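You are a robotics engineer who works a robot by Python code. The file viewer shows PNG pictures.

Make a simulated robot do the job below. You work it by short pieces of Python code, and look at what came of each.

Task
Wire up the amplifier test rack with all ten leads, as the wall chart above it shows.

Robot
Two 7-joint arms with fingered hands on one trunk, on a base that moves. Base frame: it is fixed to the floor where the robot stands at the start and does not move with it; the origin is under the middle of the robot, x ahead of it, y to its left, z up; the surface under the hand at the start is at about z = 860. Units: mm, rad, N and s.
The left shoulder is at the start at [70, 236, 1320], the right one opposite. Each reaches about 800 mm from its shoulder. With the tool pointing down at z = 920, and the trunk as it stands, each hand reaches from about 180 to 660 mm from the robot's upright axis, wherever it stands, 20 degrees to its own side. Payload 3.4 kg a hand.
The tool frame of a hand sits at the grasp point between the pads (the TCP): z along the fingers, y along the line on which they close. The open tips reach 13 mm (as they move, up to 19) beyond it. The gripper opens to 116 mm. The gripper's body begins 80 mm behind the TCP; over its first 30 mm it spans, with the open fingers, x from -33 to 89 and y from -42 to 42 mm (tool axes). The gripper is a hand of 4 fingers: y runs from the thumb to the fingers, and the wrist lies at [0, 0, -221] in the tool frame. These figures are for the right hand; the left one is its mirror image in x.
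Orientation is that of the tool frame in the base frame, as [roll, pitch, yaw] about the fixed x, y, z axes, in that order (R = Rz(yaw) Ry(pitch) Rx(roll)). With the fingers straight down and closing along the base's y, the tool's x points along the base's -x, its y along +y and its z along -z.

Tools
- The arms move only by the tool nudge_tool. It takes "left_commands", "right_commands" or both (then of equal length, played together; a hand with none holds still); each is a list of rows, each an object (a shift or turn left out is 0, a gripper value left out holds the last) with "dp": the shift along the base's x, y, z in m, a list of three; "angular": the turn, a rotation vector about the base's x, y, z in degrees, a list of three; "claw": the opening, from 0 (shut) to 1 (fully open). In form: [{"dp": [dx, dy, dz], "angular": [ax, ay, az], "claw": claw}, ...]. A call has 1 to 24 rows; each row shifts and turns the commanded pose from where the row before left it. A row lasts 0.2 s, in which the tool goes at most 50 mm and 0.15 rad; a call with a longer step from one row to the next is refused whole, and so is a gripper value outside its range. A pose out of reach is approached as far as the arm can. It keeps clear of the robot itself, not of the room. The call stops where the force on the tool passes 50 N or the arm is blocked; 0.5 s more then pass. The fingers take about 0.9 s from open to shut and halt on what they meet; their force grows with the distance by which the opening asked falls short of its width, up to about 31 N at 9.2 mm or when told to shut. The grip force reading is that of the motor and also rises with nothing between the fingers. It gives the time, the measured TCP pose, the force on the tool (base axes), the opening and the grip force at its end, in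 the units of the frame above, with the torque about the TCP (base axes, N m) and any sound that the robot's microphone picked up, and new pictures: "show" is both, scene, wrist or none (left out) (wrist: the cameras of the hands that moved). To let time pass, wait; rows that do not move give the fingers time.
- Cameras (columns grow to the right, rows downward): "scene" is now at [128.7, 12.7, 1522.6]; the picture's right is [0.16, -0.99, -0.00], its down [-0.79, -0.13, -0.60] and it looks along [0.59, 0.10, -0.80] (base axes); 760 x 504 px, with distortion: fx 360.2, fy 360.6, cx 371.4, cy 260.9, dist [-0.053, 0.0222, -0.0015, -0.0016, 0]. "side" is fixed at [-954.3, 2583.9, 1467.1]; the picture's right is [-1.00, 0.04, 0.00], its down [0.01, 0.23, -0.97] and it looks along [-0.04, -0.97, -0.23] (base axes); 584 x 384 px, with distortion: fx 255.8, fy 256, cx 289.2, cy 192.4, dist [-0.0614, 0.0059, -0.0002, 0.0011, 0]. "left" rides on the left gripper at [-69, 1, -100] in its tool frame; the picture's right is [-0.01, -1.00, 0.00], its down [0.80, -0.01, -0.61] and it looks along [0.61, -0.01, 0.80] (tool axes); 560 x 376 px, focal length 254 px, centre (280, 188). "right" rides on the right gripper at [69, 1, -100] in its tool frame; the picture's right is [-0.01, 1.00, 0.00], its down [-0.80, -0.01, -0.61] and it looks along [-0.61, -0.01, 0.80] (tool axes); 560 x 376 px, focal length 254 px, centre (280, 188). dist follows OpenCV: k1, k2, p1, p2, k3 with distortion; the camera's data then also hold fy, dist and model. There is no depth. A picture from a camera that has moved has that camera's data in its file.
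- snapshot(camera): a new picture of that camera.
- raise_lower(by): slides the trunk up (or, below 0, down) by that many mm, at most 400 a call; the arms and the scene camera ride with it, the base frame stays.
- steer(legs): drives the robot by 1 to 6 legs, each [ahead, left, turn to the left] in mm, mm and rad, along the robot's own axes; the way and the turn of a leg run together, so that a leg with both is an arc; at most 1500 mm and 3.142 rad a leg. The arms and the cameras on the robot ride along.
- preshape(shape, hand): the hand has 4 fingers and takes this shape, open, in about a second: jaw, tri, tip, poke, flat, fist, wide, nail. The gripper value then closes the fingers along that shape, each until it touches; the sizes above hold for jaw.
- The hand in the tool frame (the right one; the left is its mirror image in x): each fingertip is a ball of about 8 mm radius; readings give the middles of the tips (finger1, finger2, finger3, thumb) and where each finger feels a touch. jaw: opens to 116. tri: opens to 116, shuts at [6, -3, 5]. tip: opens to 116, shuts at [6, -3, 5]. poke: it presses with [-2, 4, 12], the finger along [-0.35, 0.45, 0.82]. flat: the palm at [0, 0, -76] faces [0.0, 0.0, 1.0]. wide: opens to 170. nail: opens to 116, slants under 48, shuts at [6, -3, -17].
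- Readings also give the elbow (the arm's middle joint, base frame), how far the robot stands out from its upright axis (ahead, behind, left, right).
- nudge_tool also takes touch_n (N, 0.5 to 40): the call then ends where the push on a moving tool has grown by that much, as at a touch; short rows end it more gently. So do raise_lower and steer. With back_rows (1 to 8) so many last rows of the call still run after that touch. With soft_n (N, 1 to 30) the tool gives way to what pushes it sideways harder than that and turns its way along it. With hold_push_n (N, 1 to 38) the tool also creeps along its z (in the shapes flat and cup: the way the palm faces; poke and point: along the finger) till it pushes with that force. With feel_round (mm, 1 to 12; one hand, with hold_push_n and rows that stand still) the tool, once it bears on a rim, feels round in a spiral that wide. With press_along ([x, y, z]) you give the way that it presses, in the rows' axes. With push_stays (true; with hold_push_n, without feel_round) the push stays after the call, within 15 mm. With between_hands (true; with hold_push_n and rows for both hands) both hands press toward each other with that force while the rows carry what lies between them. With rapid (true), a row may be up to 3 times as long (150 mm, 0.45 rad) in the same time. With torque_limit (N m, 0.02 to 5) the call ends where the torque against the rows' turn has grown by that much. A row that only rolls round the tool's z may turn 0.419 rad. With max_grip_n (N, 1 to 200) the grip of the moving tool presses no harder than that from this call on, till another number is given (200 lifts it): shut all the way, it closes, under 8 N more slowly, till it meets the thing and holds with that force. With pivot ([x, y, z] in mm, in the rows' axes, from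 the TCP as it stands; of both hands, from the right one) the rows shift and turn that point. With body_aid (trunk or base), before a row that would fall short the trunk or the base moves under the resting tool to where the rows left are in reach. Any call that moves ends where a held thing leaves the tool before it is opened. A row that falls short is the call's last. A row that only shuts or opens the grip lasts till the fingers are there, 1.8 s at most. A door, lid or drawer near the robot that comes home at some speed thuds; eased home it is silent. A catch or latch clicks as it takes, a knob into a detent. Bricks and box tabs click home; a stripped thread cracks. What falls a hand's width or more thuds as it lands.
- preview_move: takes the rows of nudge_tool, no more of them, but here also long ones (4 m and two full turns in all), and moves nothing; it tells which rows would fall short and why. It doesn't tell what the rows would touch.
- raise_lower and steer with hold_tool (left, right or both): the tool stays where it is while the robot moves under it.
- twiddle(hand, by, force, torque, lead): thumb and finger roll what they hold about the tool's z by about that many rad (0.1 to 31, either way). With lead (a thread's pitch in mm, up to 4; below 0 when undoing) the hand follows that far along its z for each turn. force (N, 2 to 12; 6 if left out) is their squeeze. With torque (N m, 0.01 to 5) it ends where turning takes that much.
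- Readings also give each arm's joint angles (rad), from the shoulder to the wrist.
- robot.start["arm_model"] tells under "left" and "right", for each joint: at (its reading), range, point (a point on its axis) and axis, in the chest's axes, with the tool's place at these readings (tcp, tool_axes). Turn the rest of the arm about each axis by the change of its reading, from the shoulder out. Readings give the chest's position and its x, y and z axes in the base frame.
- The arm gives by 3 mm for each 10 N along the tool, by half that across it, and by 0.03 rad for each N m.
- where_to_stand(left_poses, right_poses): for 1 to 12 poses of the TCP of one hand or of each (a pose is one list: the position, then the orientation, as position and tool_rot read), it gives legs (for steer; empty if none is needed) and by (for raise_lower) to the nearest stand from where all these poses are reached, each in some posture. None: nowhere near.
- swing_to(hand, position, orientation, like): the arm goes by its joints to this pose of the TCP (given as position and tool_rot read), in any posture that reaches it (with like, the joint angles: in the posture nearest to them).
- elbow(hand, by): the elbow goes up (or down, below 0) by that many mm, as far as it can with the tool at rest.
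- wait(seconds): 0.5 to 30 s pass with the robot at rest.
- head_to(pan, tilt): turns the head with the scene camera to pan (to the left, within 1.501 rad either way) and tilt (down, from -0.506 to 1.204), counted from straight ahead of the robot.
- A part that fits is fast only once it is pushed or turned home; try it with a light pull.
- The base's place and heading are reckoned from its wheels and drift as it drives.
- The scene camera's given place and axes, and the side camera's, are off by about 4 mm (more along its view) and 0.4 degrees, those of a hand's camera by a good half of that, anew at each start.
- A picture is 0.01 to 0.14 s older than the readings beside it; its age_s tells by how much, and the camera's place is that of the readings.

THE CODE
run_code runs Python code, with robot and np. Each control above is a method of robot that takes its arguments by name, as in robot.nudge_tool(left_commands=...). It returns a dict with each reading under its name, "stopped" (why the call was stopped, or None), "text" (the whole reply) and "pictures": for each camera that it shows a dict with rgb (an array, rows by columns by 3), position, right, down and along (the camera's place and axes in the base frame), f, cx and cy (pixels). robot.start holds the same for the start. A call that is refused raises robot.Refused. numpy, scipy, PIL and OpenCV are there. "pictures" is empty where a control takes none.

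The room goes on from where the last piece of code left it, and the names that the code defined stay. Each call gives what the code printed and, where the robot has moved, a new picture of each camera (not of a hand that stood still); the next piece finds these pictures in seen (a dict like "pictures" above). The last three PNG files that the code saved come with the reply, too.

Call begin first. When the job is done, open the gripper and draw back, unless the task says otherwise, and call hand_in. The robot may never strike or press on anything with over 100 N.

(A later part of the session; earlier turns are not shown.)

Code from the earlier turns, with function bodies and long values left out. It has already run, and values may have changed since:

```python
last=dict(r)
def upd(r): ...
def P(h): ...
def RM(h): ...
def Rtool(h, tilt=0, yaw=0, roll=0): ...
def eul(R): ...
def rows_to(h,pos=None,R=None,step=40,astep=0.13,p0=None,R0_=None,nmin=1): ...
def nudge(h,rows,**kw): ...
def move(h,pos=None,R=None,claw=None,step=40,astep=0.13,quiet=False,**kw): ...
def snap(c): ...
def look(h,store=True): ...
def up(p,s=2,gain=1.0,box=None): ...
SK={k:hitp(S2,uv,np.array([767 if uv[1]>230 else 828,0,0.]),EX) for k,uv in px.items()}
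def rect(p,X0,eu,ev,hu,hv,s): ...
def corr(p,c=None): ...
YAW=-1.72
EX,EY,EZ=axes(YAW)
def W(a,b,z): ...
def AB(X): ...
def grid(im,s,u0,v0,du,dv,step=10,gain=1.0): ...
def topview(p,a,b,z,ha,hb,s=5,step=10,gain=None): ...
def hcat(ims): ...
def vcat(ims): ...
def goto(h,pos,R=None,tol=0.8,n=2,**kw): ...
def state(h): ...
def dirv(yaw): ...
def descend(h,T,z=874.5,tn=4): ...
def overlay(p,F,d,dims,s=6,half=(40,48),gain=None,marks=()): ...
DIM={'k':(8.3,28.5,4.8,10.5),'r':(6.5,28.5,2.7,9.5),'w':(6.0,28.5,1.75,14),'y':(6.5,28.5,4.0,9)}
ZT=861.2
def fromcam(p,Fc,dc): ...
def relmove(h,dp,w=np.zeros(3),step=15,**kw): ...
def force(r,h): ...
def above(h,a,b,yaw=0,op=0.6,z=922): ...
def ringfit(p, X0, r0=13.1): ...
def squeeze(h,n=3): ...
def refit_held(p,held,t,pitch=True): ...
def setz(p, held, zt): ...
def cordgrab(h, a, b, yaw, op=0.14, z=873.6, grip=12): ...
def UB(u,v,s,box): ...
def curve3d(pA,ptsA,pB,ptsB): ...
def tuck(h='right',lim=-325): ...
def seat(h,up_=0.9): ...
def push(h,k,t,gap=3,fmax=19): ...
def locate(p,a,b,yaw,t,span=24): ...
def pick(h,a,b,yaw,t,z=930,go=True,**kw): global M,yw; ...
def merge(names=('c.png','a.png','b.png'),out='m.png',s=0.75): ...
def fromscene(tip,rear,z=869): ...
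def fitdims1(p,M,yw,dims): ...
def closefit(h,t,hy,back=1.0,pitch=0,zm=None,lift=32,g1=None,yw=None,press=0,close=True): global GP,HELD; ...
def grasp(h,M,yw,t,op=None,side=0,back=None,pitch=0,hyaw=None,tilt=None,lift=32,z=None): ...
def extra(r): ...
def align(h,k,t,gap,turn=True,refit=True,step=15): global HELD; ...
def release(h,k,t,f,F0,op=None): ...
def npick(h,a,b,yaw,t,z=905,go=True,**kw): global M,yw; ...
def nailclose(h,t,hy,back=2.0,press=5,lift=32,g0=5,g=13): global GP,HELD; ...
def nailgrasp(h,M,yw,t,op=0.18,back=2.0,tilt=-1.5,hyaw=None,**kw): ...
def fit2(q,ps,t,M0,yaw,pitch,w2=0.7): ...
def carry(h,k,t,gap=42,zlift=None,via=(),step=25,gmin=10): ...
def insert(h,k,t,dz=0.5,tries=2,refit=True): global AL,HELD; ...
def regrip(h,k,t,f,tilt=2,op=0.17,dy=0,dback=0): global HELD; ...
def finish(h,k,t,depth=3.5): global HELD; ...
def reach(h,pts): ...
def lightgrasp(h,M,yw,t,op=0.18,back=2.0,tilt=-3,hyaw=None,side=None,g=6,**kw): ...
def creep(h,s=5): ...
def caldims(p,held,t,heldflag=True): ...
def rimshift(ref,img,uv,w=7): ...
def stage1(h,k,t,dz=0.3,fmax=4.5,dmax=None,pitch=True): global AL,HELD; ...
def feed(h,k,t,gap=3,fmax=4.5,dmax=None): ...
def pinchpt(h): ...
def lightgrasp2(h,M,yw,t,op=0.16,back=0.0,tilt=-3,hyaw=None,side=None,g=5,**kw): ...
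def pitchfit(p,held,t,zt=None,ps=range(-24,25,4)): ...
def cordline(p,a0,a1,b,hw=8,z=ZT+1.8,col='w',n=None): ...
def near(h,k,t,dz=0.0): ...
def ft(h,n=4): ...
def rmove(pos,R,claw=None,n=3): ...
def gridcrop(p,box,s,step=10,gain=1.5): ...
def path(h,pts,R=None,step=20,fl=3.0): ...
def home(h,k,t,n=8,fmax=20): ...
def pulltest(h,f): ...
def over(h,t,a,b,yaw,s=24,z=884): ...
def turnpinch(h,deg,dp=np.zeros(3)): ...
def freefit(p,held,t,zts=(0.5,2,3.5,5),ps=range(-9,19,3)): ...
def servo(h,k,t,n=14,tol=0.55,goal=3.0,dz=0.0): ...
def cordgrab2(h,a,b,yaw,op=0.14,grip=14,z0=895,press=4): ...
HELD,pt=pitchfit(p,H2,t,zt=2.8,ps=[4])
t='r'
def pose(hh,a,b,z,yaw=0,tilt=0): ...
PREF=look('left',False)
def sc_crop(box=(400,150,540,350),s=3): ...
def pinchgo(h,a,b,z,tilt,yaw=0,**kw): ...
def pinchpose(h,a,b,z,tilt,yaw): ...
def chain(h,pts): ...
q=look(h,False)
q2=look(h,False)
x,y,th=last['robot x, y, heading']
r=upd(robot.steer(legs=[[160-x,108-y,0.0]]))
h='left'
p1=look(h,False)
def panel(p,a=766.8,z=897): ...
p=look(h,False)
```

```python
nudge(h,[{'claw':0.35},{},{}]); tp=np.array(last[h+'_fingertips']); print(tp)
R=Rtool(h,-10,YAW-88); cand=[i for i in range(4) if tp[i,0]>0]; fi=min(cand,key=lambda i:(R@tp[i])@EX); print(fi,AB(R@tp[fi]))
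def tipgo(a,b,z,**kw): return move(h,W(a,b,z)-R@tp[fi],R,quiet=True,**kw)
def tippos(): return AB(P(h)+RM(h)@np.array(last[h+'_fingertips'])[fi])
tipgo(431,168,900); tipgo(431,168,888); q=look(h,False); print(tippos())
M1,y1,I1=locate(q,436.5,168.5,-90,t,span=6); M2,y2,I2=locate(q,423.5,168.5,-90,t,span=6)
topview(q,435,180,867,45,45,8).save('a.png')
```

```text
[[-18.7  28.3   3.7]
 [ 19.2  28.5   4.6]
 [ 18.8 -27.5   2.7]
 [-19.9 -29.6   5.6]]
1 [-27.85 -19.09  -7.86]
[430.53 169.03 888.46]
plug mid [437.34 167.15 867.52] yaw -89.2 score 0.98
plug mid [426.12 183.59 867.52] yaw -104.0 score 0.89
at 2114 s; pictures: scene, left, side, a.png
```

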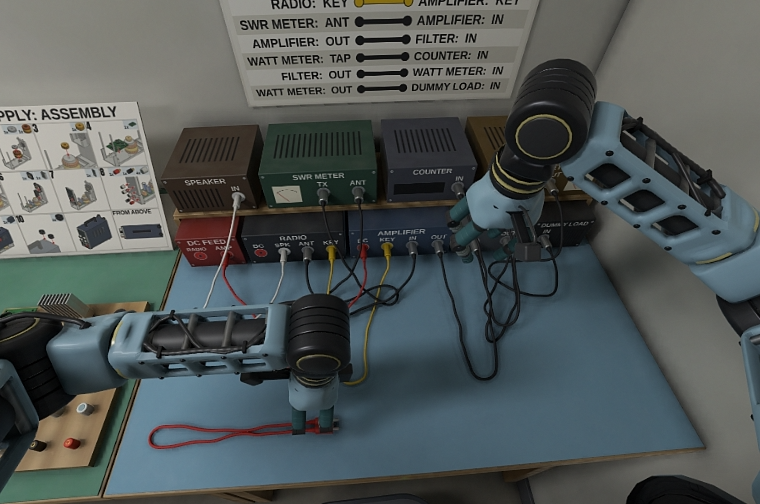

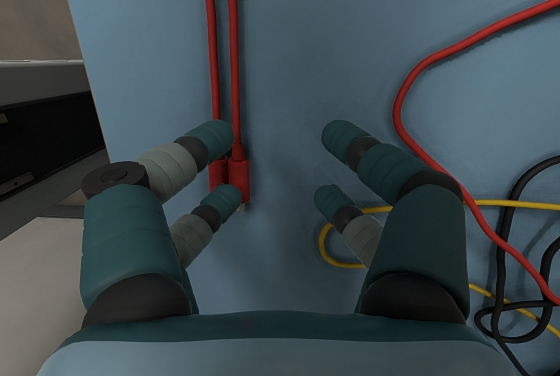

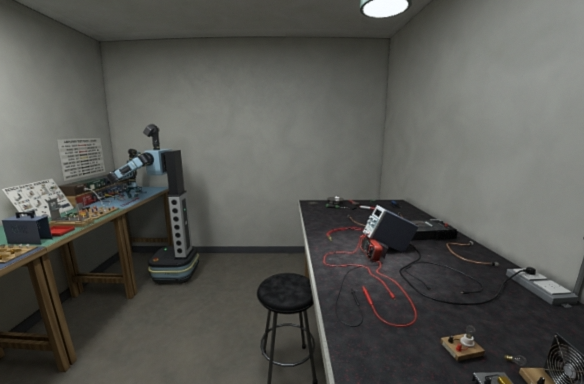

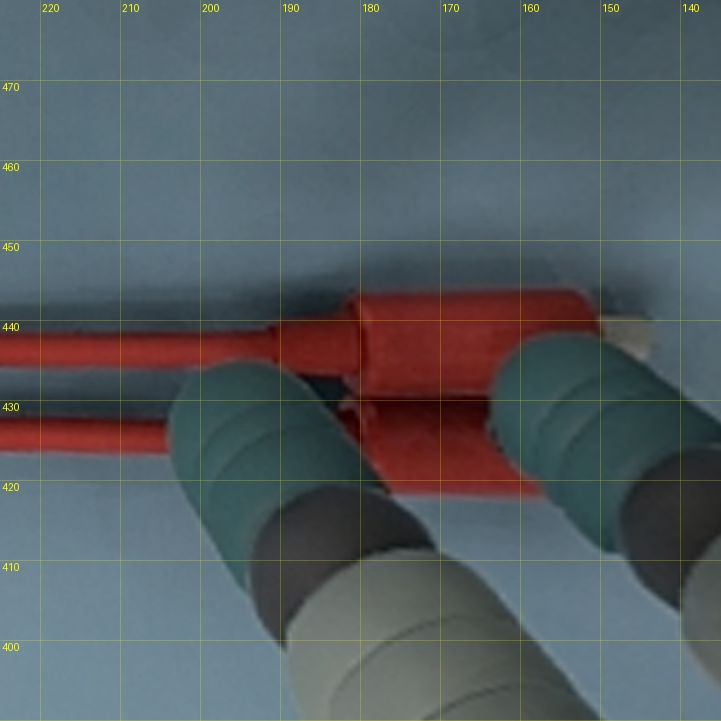

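```python
tipgo(431,168,896); nudge(h,[{'claw':0.15},{},{}]); tp=np.array(last[h+'_fingertips'])
tipgo(432,168,888); r=tipgo(432,168,874,step=1.5,touch_n=1.5); print(tippos(),r['stopped'])
ims=[]
for i in range(3):
    r=nudge(h,[{'dp':((1.0*EX-0.75*EZ)/1000).tolist()}]*4+[{},{}]); Fm=force(r,h); print(np.round(tippos(),1),np.round(Fm,1))
    ims.append(topview(look(h,False),440,180,867,40,40,4))
    if Fm[2]>7 or tippos()[2]<872: break
hcat(ims).save('a.png')
```

```text
[432.55 168.81 878.99] stopped in row 9 (left hand): the force on the tool changed by as much as was asked; the commanded pose now lies on the row's line, as far along as the tool got
[431.1 169.1 880.3] [-3.3  0.8  8.2]
at 2122 s; pictures: scene, left, side, a.png
```

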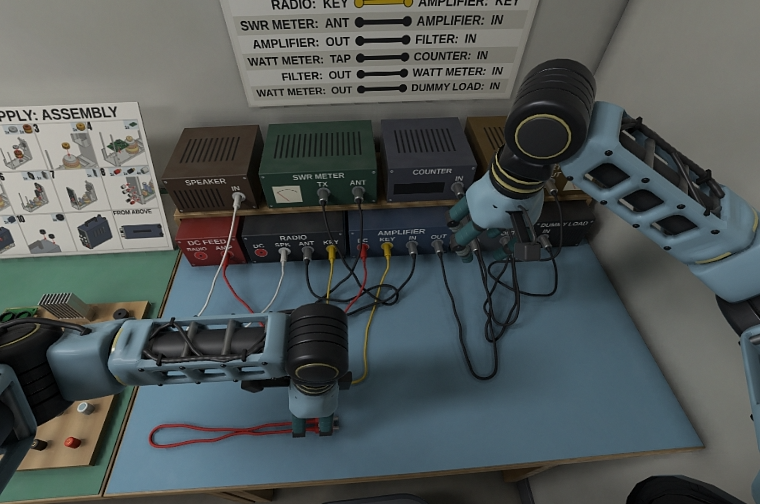

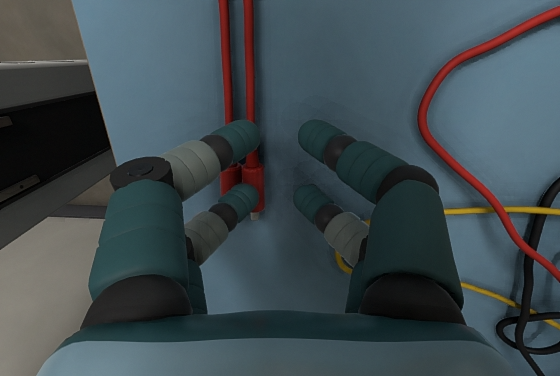

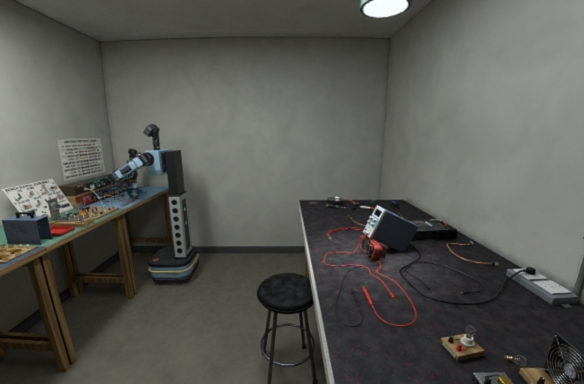

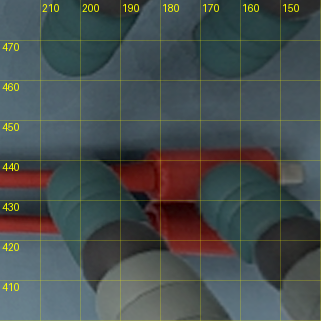

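```python
relmove(h,25*EZ,step=8)
move(h,W(440,380,930),Rtool(h,0,YAW-88),claw=0.5,step=30,quiet=True); p=look(h,False); state(h)
topview(p,440,360,863.3,50,100,7).save('a.png')
```

```text
left ab [436.57 381.12 928.  ] rotErr [ -0.02   0.3  -87.87] F [-0.9  0.1 -0.2] w 57.1 g 0.1 elb [283.1, 610.7, 1227.1]
at 2125 s; pictures: scene, left, side, a.png
```

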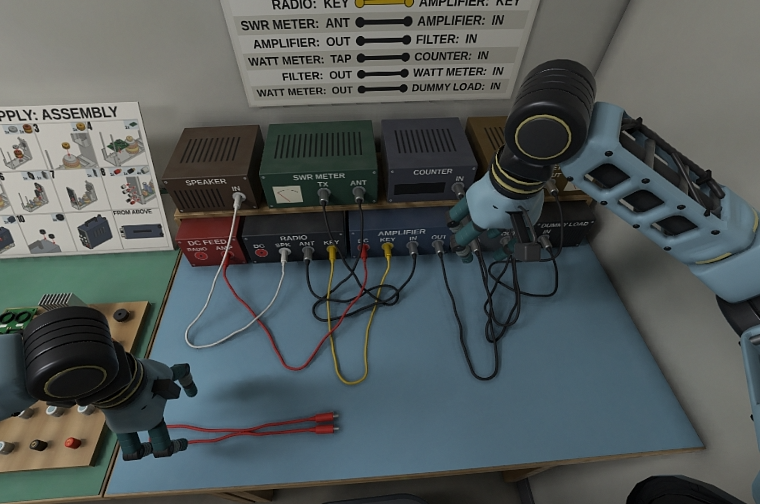

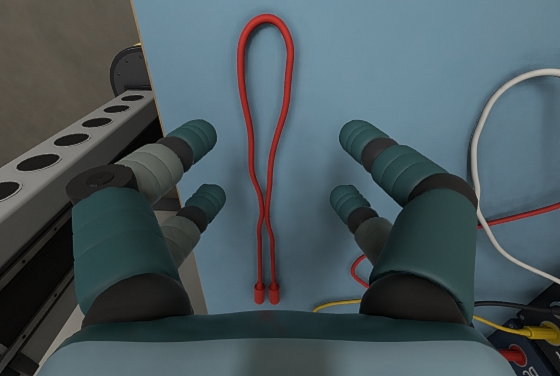

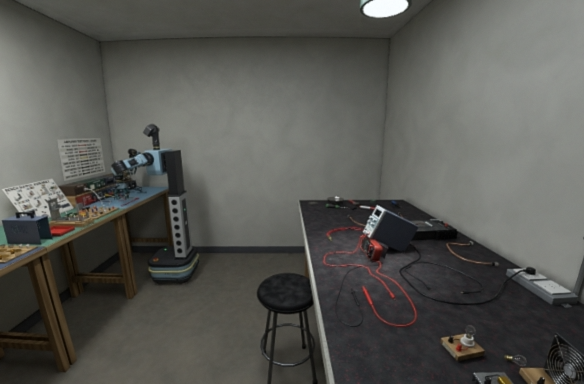

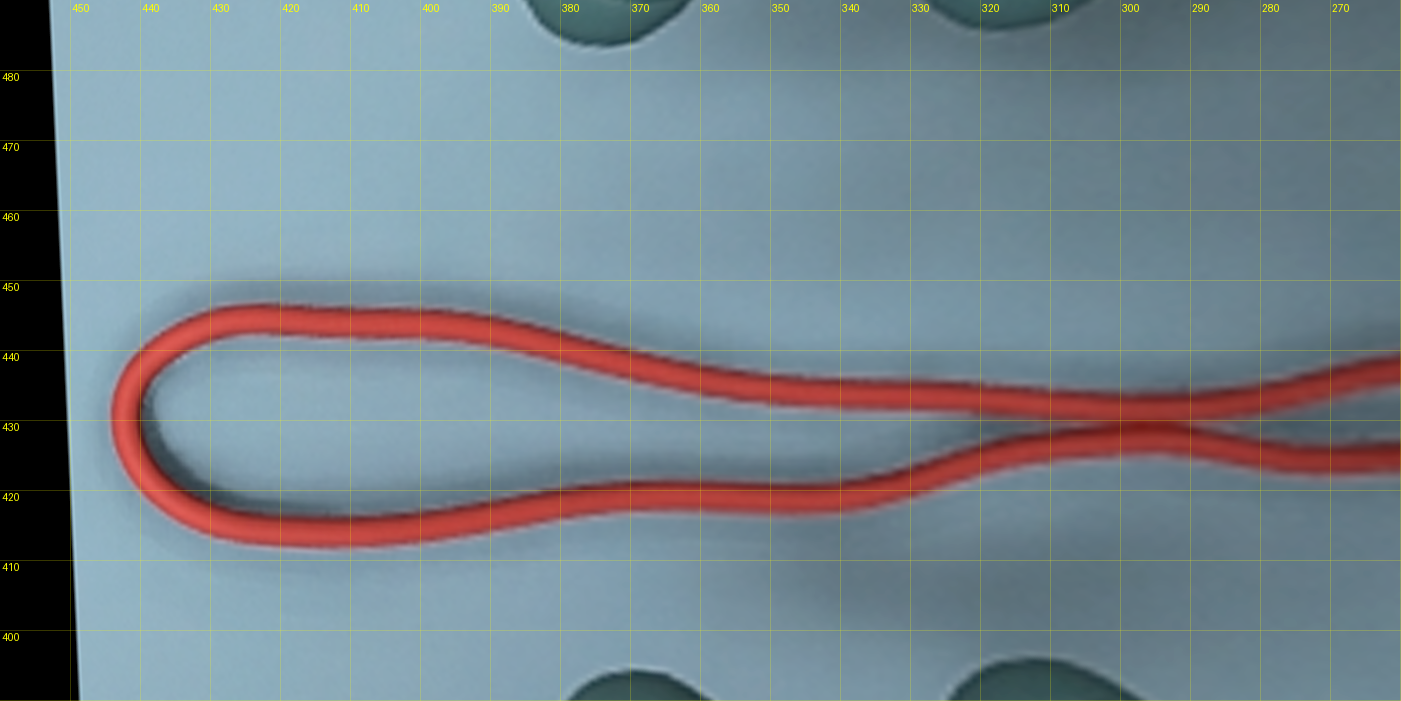

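```python
nudge(h,[{'claw':0.15},{}])
pinchgo(h,447,385,885,-2,-88); pinchgo(h,447,385,872,-2,-88,step=5)
r=nudge(h,[{'dp':[0,0,-0.001]}]*10,touch_n=1.5); q0=look(h,False); print(AB(pinchpt(h)))
ims=[up(q0,2,1.3,(180,60,380,320))]
for (a,b) in((463,330),(473,270),(478,215)):
    dp=W(a,b,0)-pinchpt(h); dp[2]=0; n=int(np.ceil(np.linalg.norm(dp)/7))
    r=nudge(h,[{'dp':(dp/n/1000).tolist()}]*n,hold_push_n=1.5,press_along=[0,0,-1]); print(np.round(AB(pinchpt(h)),1),r['stopped'])
    q=look(h,False); ims.append(up(q,2,1.3,(180,60,380,320)))
hcat(ims).save('a.png')
```

```text
[447.76 385.72 869.92]
[463.6 330.3 870.1] None
[471.7 270.7 868.5] None
[479.  213.9 870.2] None
at 2140 s; pictures: scene, left, side, a.png
```

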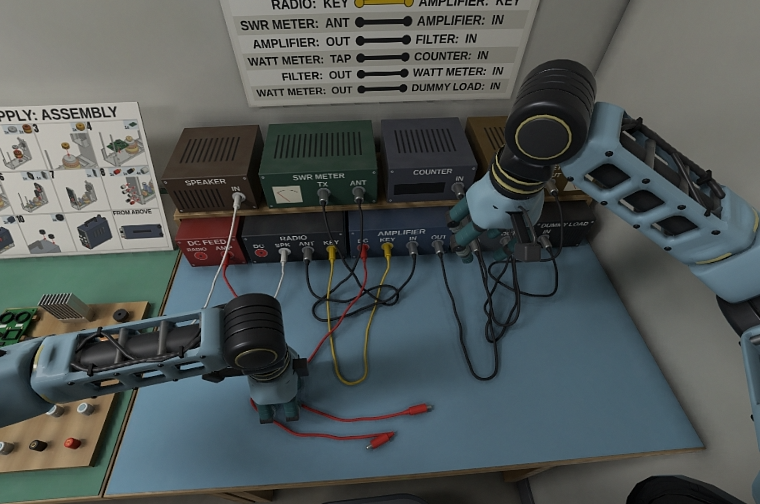

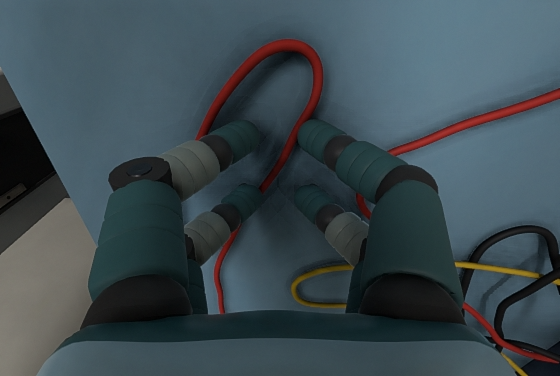

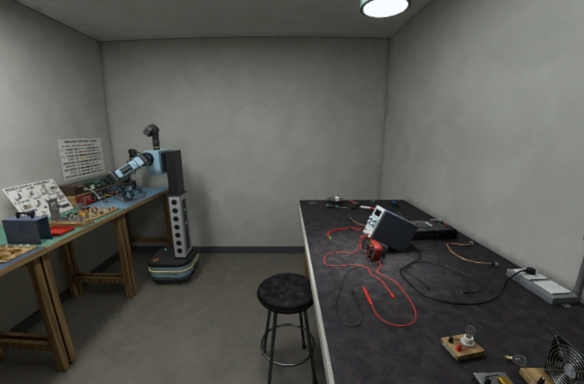

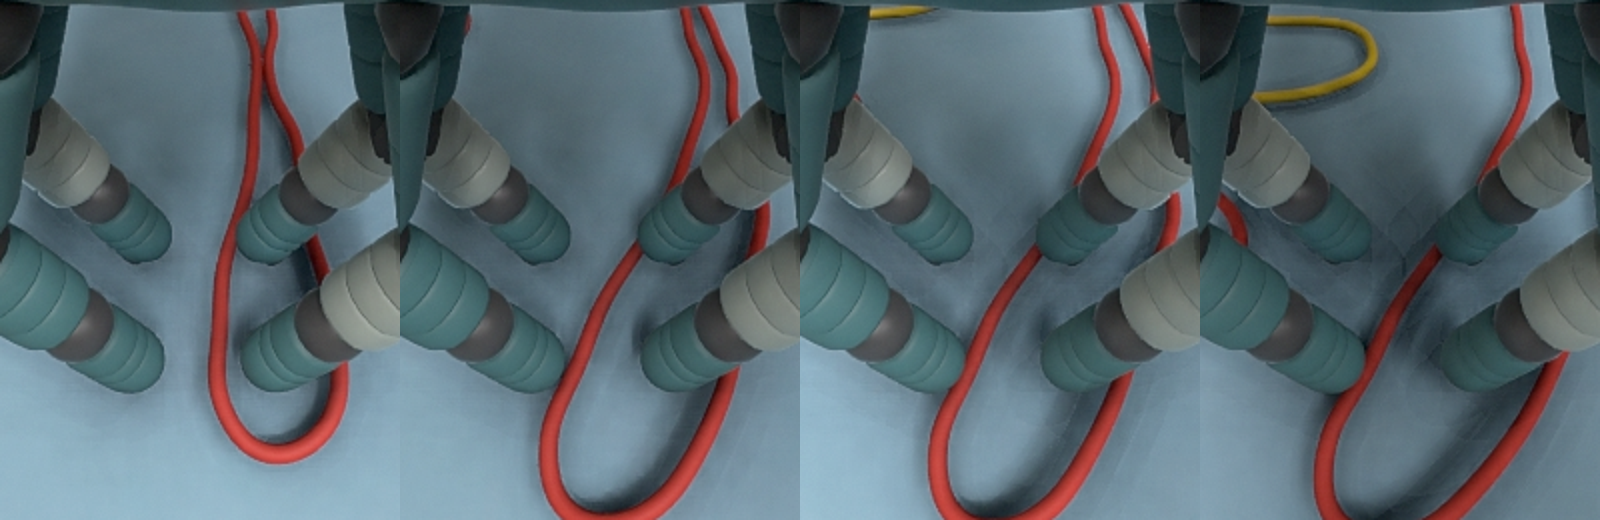

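```python
relmove(h,50*EZ,step=10)
for pt in [(440,45,875,-85),(440,45,940,-85),(400,110,875,-60),(525,102,875,-25),(480,70,875,-50)]:
    print(pt,robot.preview_move(left_commands=rows_to(h,W(*pt[:3]),Rtool(h,0,YAW+pt[3]),step=200,astep=1))['text'].split('\n')[0][:250])
ps=snap('scene'); print(fromscene((433,407),(410,411)),fromscene((396,434),(372,444)))
topview(dict(ps,**{}),450,150,865,110,200,3,step=20,gain=1.2).save('a.png')
```

```text
(440, 45, 875, -85) every row is in reach
(440, 45, 940, -85) every row is in reach
(400, 110, 875, -60) every row is in reach
(525, 102, 875, -25) every row is in reach
(480, 70, 875, -50) every row is in reach
scene guess [440.02  20.2  869.  ] -85
scene guess [398.94  84.55 869.  ] -73
(np.float64(440.01979331386275), np.float64(20.199633047793867), np.float64(-85.03656560909846)) (np.float64(398.9405638788144), np.float64(84.55037631581021), np.float64(-73.16554206629422))
at 2141 s; pictures: scene, left, side, a.png
```

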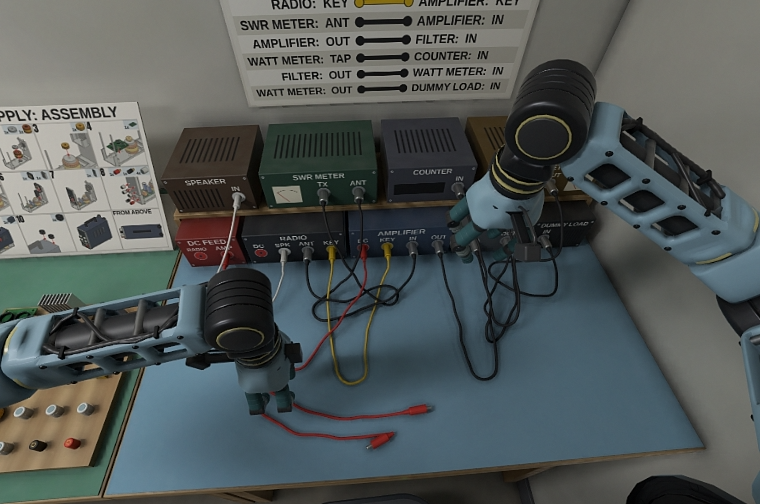

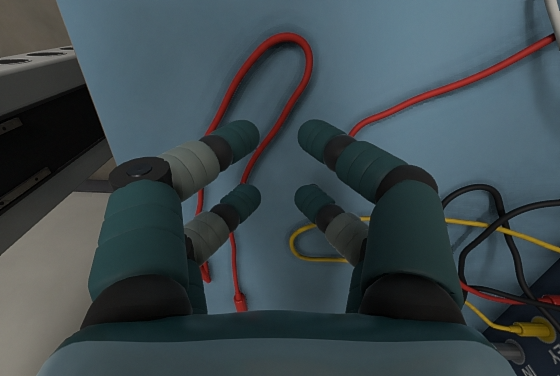

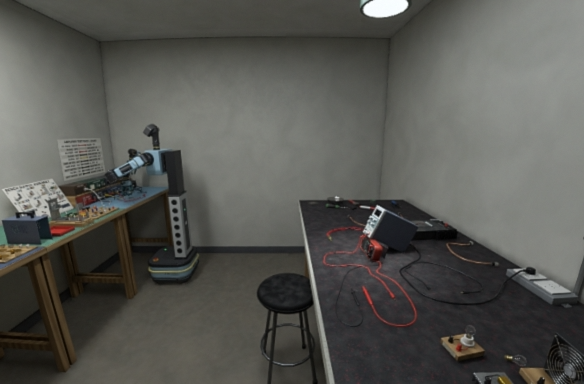

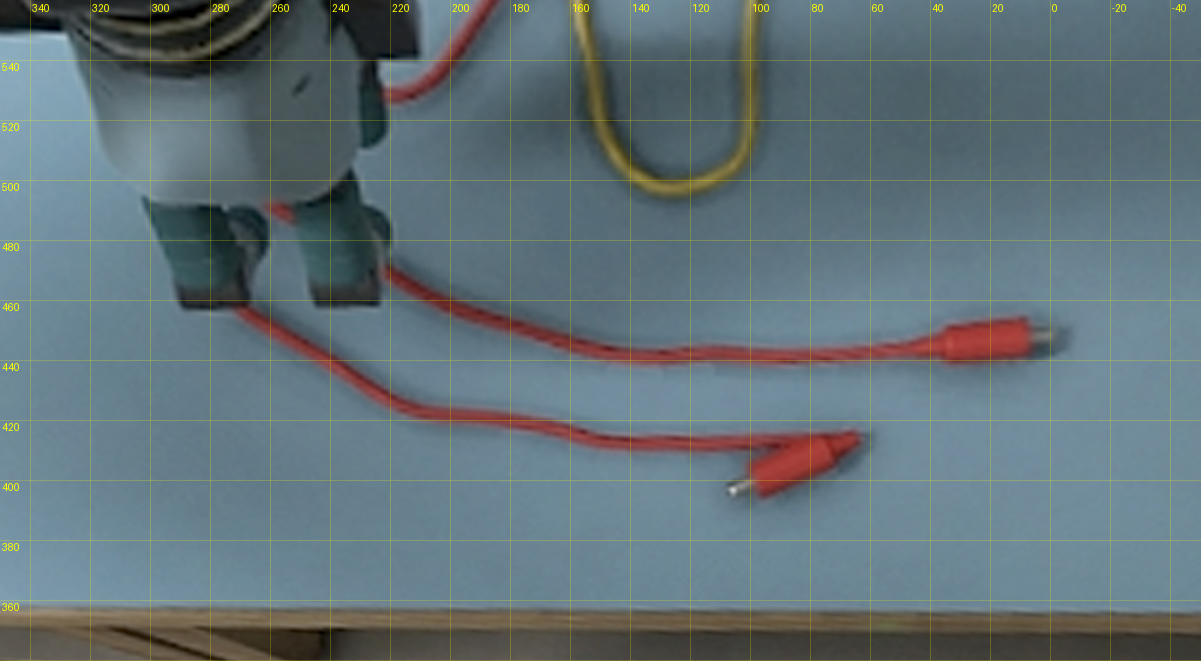

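```python
p=above(h,443,21,-85,op=0.6,z=925); M,yw,I=locate(p,443,21,-85,t); I.save('c.png')
goto(h,W(M[0],M[1],897)-21*dirv(yw),Rtool(h,-1,YAW+yw),claw=0.16)
ok=lightgrasp2(h,M,yw,t,back=1.5,tilt=-1,side=-0.3,lift=3,g=4); print(ok); state(h)
z0=pinchpt(h)[2]; ims=[]
if ok:
  for (a,b,y) in((485,28,-65),(525,45,-48),(548,68,-40)):
    pinchgo(h,a,b,z0,-1,y,step=12); state(h)
    q=look(h,False); c,gap=squeeze(h,1); ims.append(overlay(q,*fromcam(q,*HELD),DIM[t],3))
    if c is None: break
  ims.append(topview(q,540,100,863.3,60,60,4)); hcat(ims).save('b.png')
```

```text
left ab [439.82  43.07 924.8 ] rotErr [ -0.34   0.07 -84.89] F [-0.5  0.1  0.5] w 69.8 g 0.1 elb [461.2, 335.0, 1109.7] 
plug mid [442.3   19.4  867.52] yaw -84.5 score 1.3
left ab [441.26  38.41 877.1 ] rotErr [  0.99   0.7  -84.83] F [ 0.1  0.  -0.6] w 19.0 g 0.0 elb [450.2, 328.4, 1097.5] 
  pressed z 874.2 [None, [21.6, 17.9, 14.1], [22.6, -19.0, 13.8], None]
  mid in tool [21.04 -0.97  6.5 ] yaw in hand 0.7 score 1.19 grip 4.7
  front gap 24.2 mid 1.2 z 4.2 | rear gap 15.1 | contacts [18.83  6.95  6.9  18.95 -4.78  6.15] 4
  shift on lifting 1 0 grip 4.2
True
left ab [440.38  37.78 876.8 ] rotErr [  1.16   1.06 -84.25] F [-0.4 -0.1 -0.2] w 0.0 g 4.2 elb [453.1, 324.6, 1095.8] 
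left ab [476.06  45.83 877.1 ] rotErr [  0.31   0.52 -65.35] F [ 0.4 -0.8  0.4] w 0.0 g 4.4 elb [450.0, 334.0, 1092.7] 
  front gap 22.3 mid 1.3 z 4.1 | rear gap 15.1 | contacts [18.   5.6  7.3 19.3 -4.1  6.3] 1
left ab [511.9   58.39 876.  ] rotErr [  0.35   1.21 -48.1 ] F [-1.4 -0.2  0.9] w 0.0 g 4.0 elb [450.4, 337.6, 1093.2] 
  front gap 22.3 mid 1.3 z 4.1 | rear gap 14.9 | contacts [19.3  6.3  7.1 18.1 -4.2  5.9] 1
left ab [532.25  80.8  876.9 ] rotErr [  0.62   0.82 -39.97] F [-2.2 -1.6  3. ] w 0.0 g 4.0 elb [450.1, 350.9, 1095.1] 
  front gap 22.3 mid 1.3 z 4.1 | rear gap 14.9 | contacts [18.7  6.8  6.5 17.5 -3.8  6.3] 1
at 2166 s; pictures: scene, left, side, c.png, a.png, b.png
```

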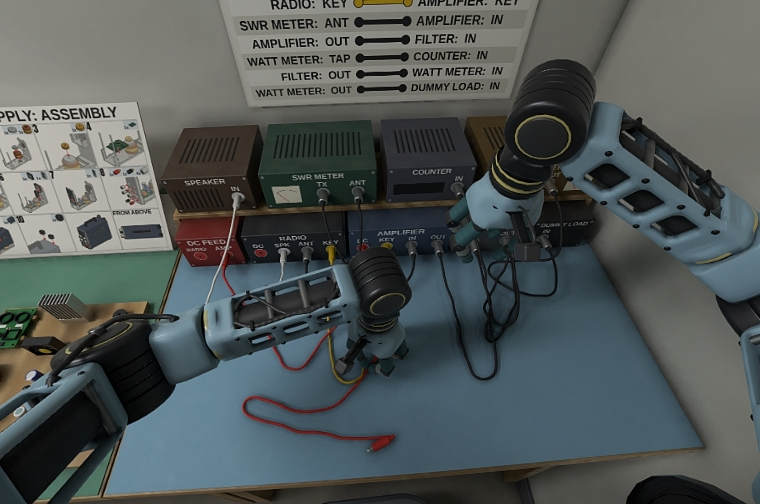

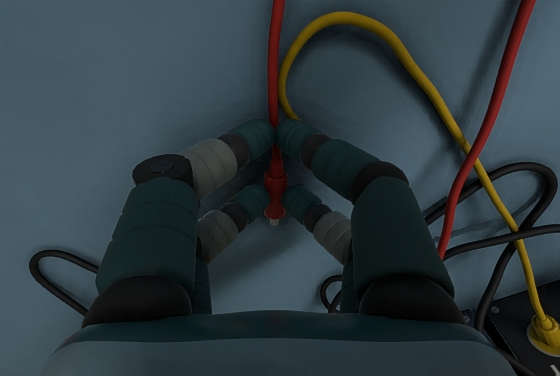

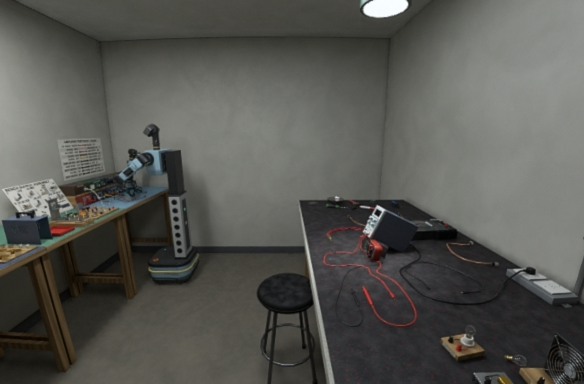

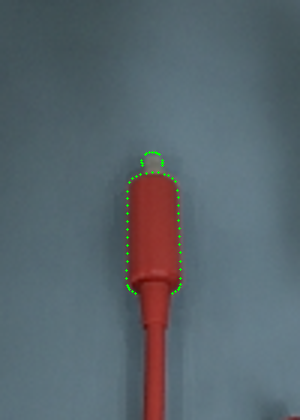

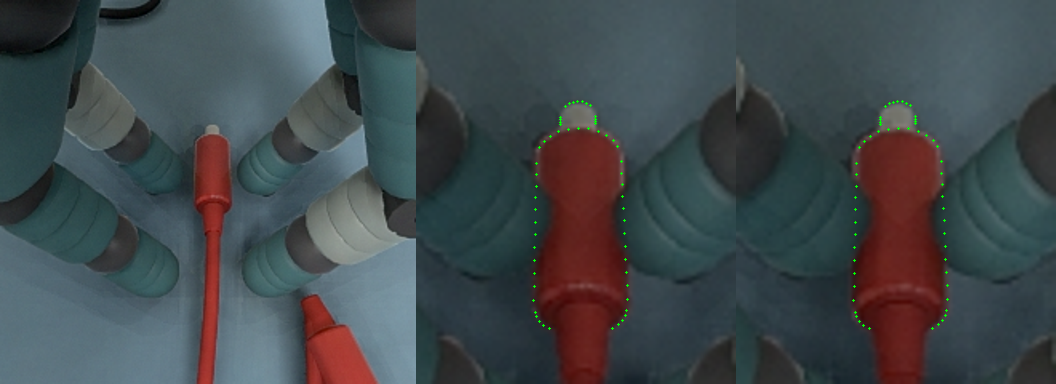

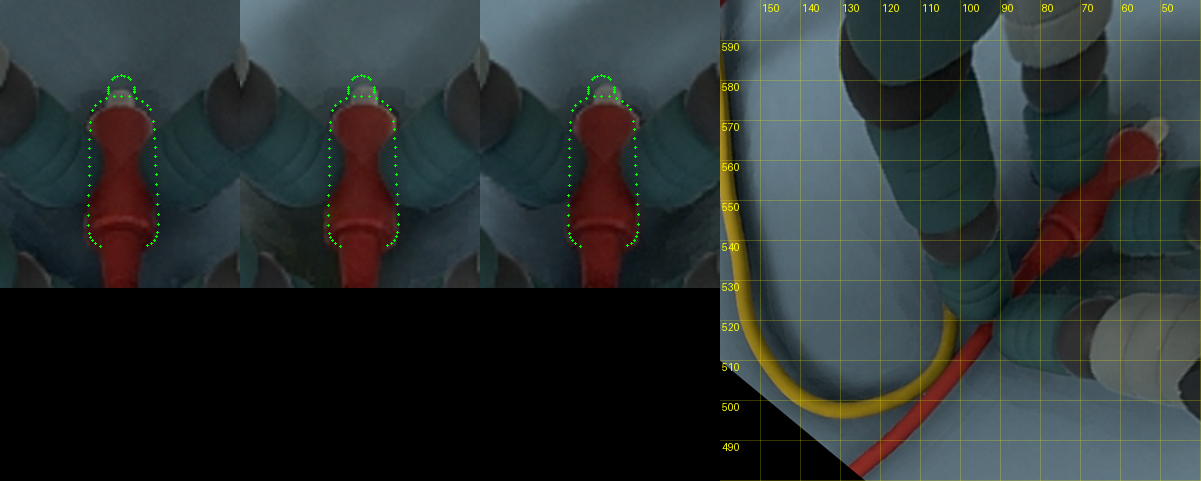

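```python
relmove(h,12*EZ,step=12)
q=over(h,t,556,101,-36,s=23,z=880)
hcat([up(q,4,1.7,(200,100,360,270)),topview(q,556,101,863.3,50,45,6,gain=1.6)]).save('b.png')
```

```text
[11.25  1.05  7.24]
[557.06 101.86 880.15] [ 0.81 -0.58 -0.01]
  front gap 22.3 mid 1.3 z 4.1 | rear gap 14.9 | contacts [18.2  6.1  7.1 17.6 -4.1  6.7] 1
at 2169 s; pictures: scene, left, side, b.png
```

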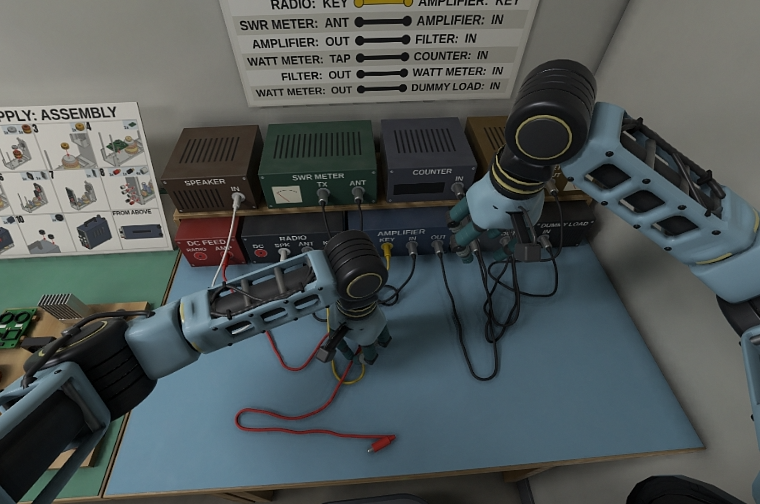

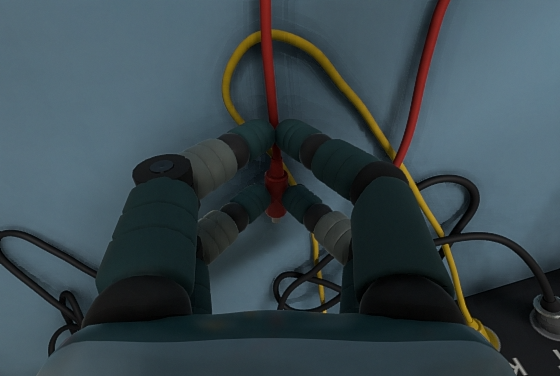

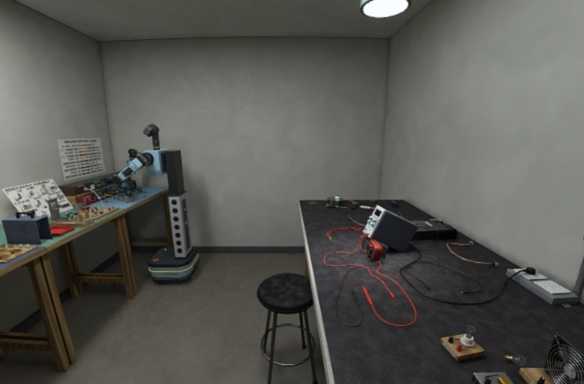

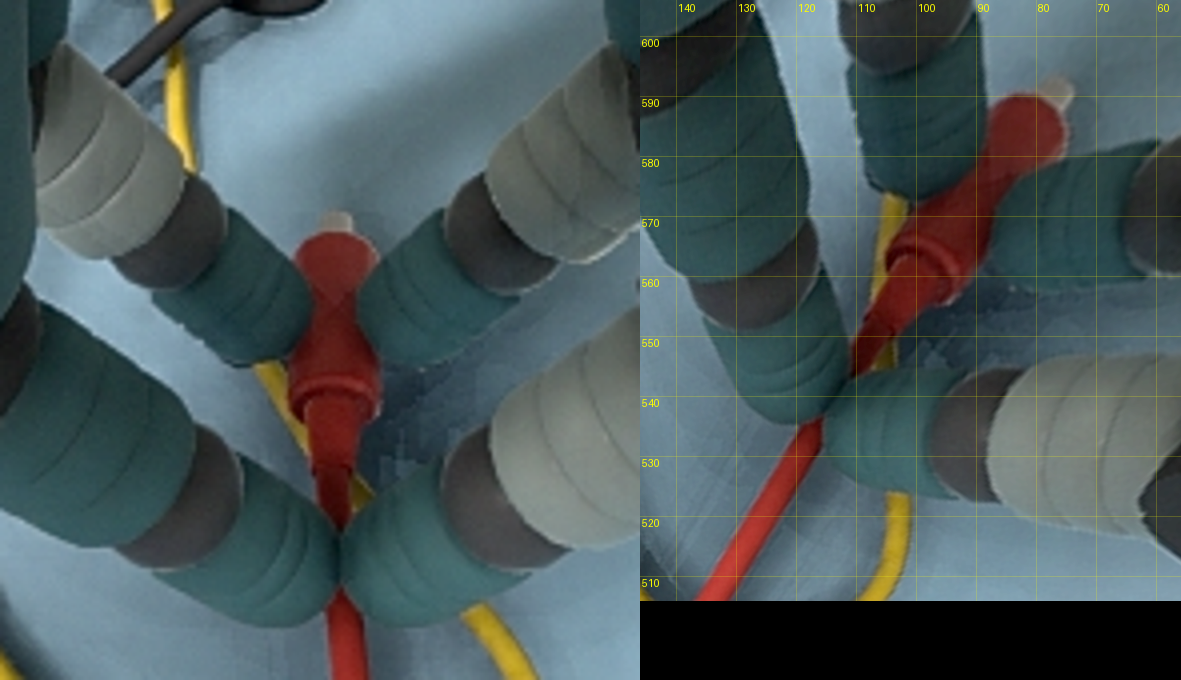

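```python
relmove(h,3.5*EY)
T=P(h).copy(); r=descend(h,T,879,1.5); g0=look(h,False)
nudge(h,[{'claw':0.125},{}]); g1=look(h,False)
T=P(h).copy()-2.5*dirv(-36); T[2]=P(h)[2]-1.0; move(h,T,None,step=3,quiet=True); r=descend(h,T,875.0,1.5); g2=look(h,False)
hcat([up(g,4,1.7,(220,110,330,260)) for g in (g0,g1,g2)]).save('a.png')
```

```text
left ab [548.58 110.7  879.2 ] rotErr [  0.11   2.31 -36.05] F [-1.3 -1.   0.5] w 0.0 g 4.4 elb [448.8, 377.7, 1095.1] stopped in row 3 (left hand): the force on the tool changed by as much as was asked; the commanded pose now lies on the row's line, as far along as the tool got
left ab [548.85 111.8  875.1 ] rotErr [  0.22   2.27 -36.06] F [-0.3 -0.3  0.2] w 15.6 g 0.1 elb [446.6, 379.6, 1094.7]
at 2176 s; pictures: scene, left, side, a.png
```

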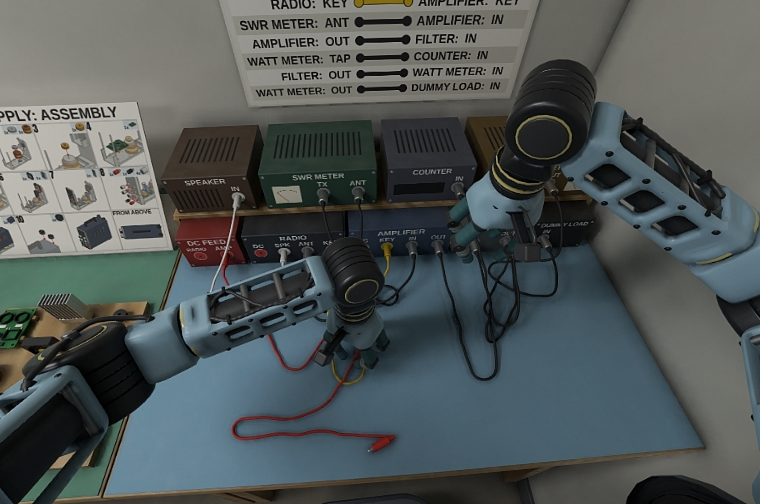

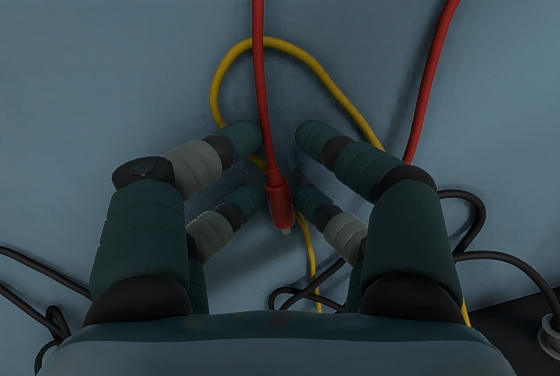

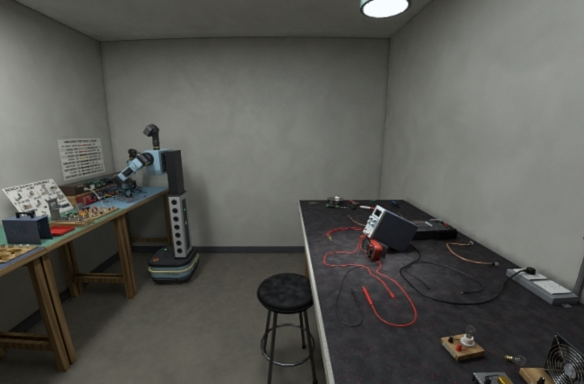

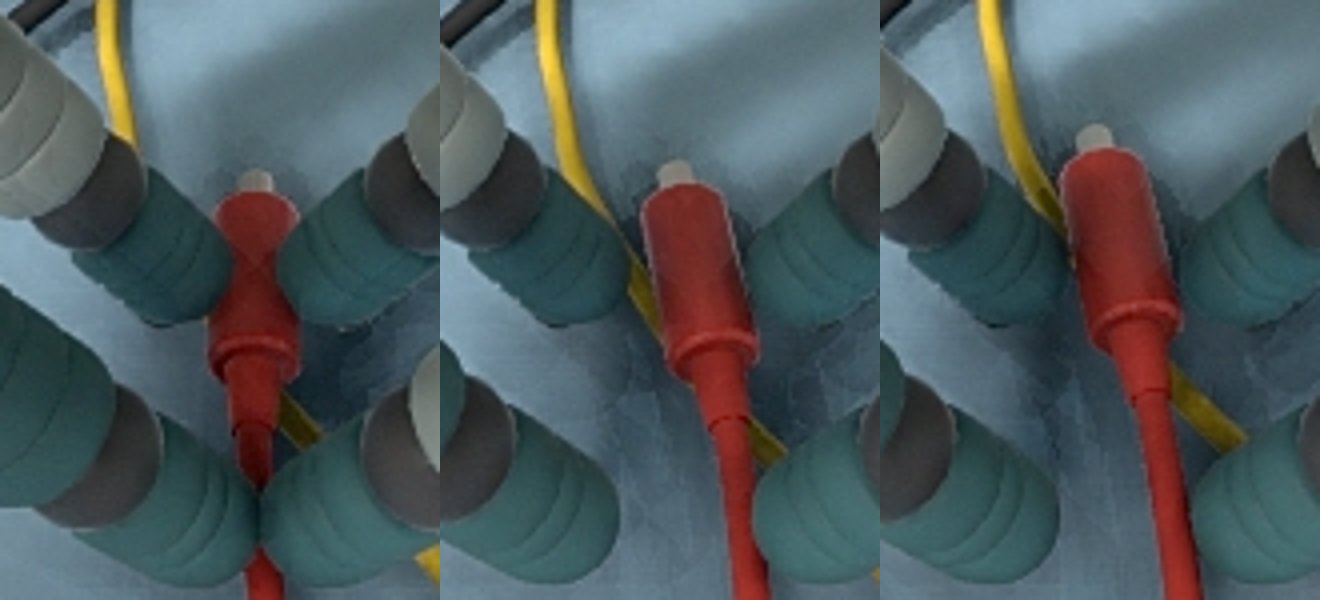

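```python
r=nudge(h,[{'dp':[0,0,-0.0006]}]*4,touch_n=1.5); g3=look(h,False); state(h)
ok=closefit(h,t,-36,back=4,pitch=2,zm=ZT+9,lift=28,g1=g3,yw=-32); print(ok); state(h)
p=look(h,False); H2,tab=freefit(p,HELD,t)
hcat([overlay(p,*fromcam(p,*H2),DIM[t],8,half=(28,50),gain=1.7),up(p,8,1.7,(252,115,308,215))]).save('b.png')
```

```text
left ab [547.14 112.15 874.7 ] rotErr [  0.22   2.27 -36.06] F [ 0.9 -0.1  0.3] w 15.4 g 0.1 elb [446.8, 380.2, 1094.8] 
  mid in tool [27.95 -2.83  3.41] yaw in hand 1.3 score 1.2 grip 30.6
  front gap 20.2 mid -0.3 z 4.1 | rear gap 15.1 | contacts [17.95  4.65  3.9  18.62 -6.72  4.12] 4
  z by touch 6.0 grip 30.8
  shift on lifting (0, 0)
  refit [-0.28  0.04 -0.14  0.  ] 1.177 1.188 pitch 2.0
True
left ab [547.14 112.15 903.3 ] rotErr [  0.22   2.27 -36.06] F [0.2 0.3 0.7] w 0.0 g 30.8 elb [451.9, 379.1, 1101.4] 
  zt 0.5 [1.05 1.09 1.15 1.19 1.2  1.16 1.09 1.03 0.96 0.92]
  zt 2 [1.05 1.08 1.13 1.18 1.2  1.19 1.14 1.08 1.01 0.95]
  zt 3.5 [1.04 1.08 1.11 1.16 1.2  1.2  1.17 1.12 1.06 1.  ]
  zt 5 [1.03 1.07 1.1  1.13 1.17 1.2  1.19 1.15 1.1  1.05]
  best zt 3.5 pitch 6 pinch from front 19.0 axis at pinch [19.  -1.2  4. ]
at 2184 s; pictures: scene, left, side, a.png, b.png
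```

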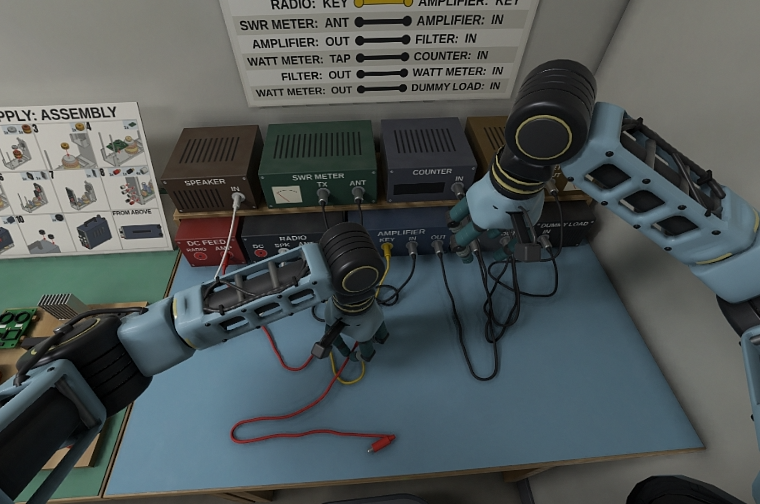

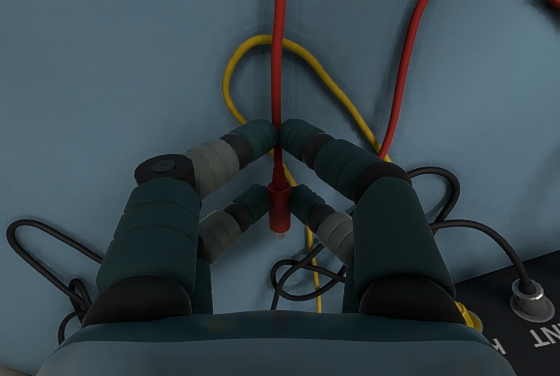

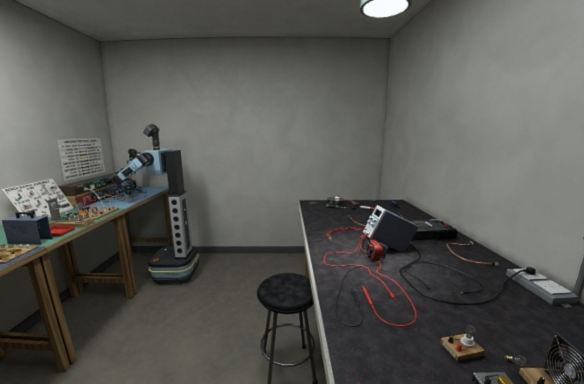

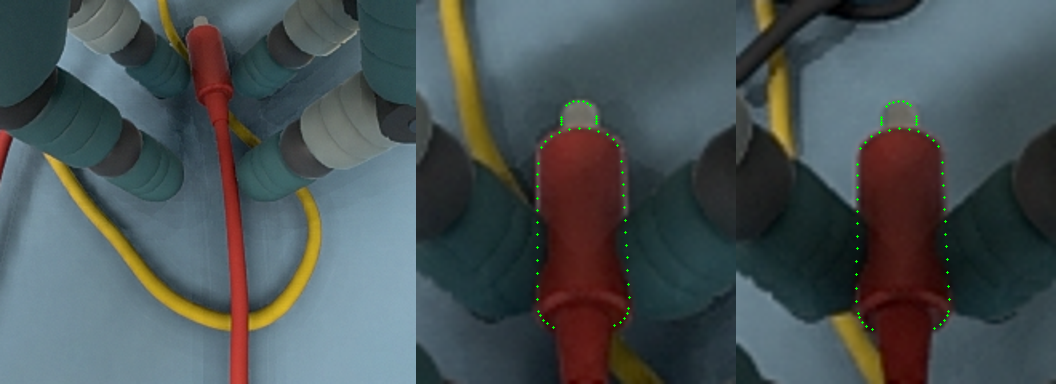

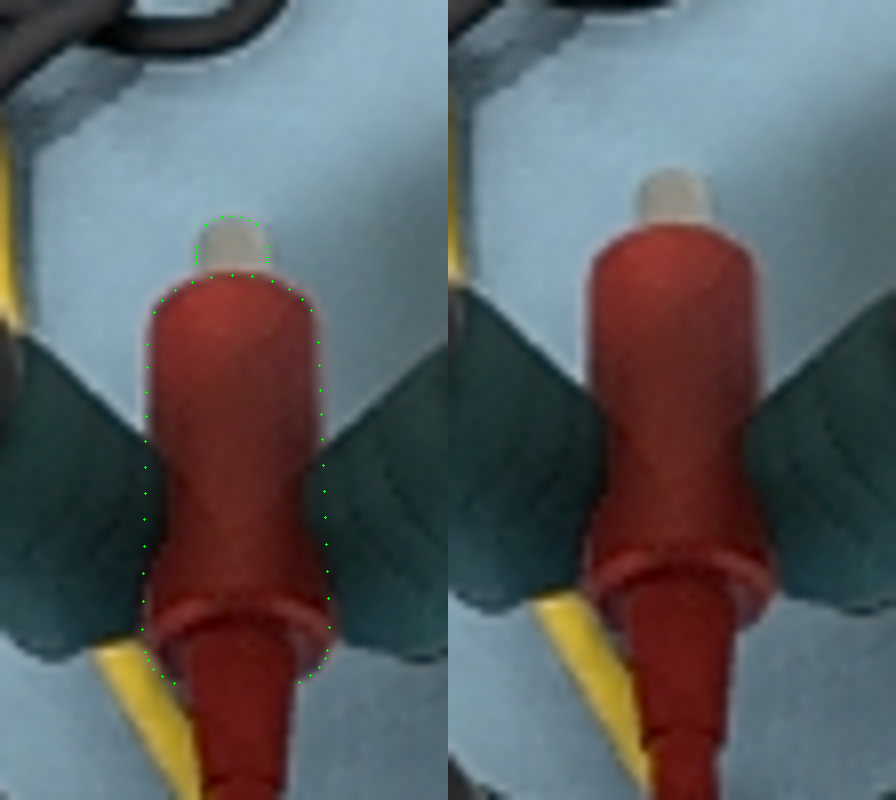

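```python
HELD,pt=pitchfit(p,H2,t,zt=2.4,ps=[3.5]); k='FEED_RADIO'
Rf=Rtool(h,-3.5,YAW)
ok=path(h,[(520,150,960)],Rtool(h,-3.5,YAW-15),step=20) and path(h,[(500,300,1000),(540,440,1010)],Rtool(h,-3.5,YAW+10),step=20)
s1=gridcrop(snap('scene'),(120,200,460,490),2,40,1.3)
ok=ok and path(h,[(620,450,1010),(685,448,1000)],Rf,step=15)
s2=gridcrop(snap('scene'),(120,200,460,490),2,40,1.3); hcat([s1,s2]).save('a.png')
```

```text
pitch scores 3:1.204
left ab [520.67 151.19 959.1 ] rotErr [  0.9    3.17 -14.99] F [-0.3 -0.1 -0.7] w 0.0 g 31.0 elb [460.8, 424.5, 1129.7] 
left ab [ 539.88  440.18 1009.6 ] rotErr [-0.46  3.59  9.77] F [ 1.1  0.  -0.2] w 0.0 g 30.5 elb [313.2, 603.5, 1216.8] 
left ab [ 685.16  446.36 1002.3 ] rotErr [ 0.07  3.49 -0.03] F [0.3 0.5 0.1] w 0.0 g 30.5 elb [421.6, 527.2, 1195.3]
at 2194 s; pictures: scene, left, side, a.png
```

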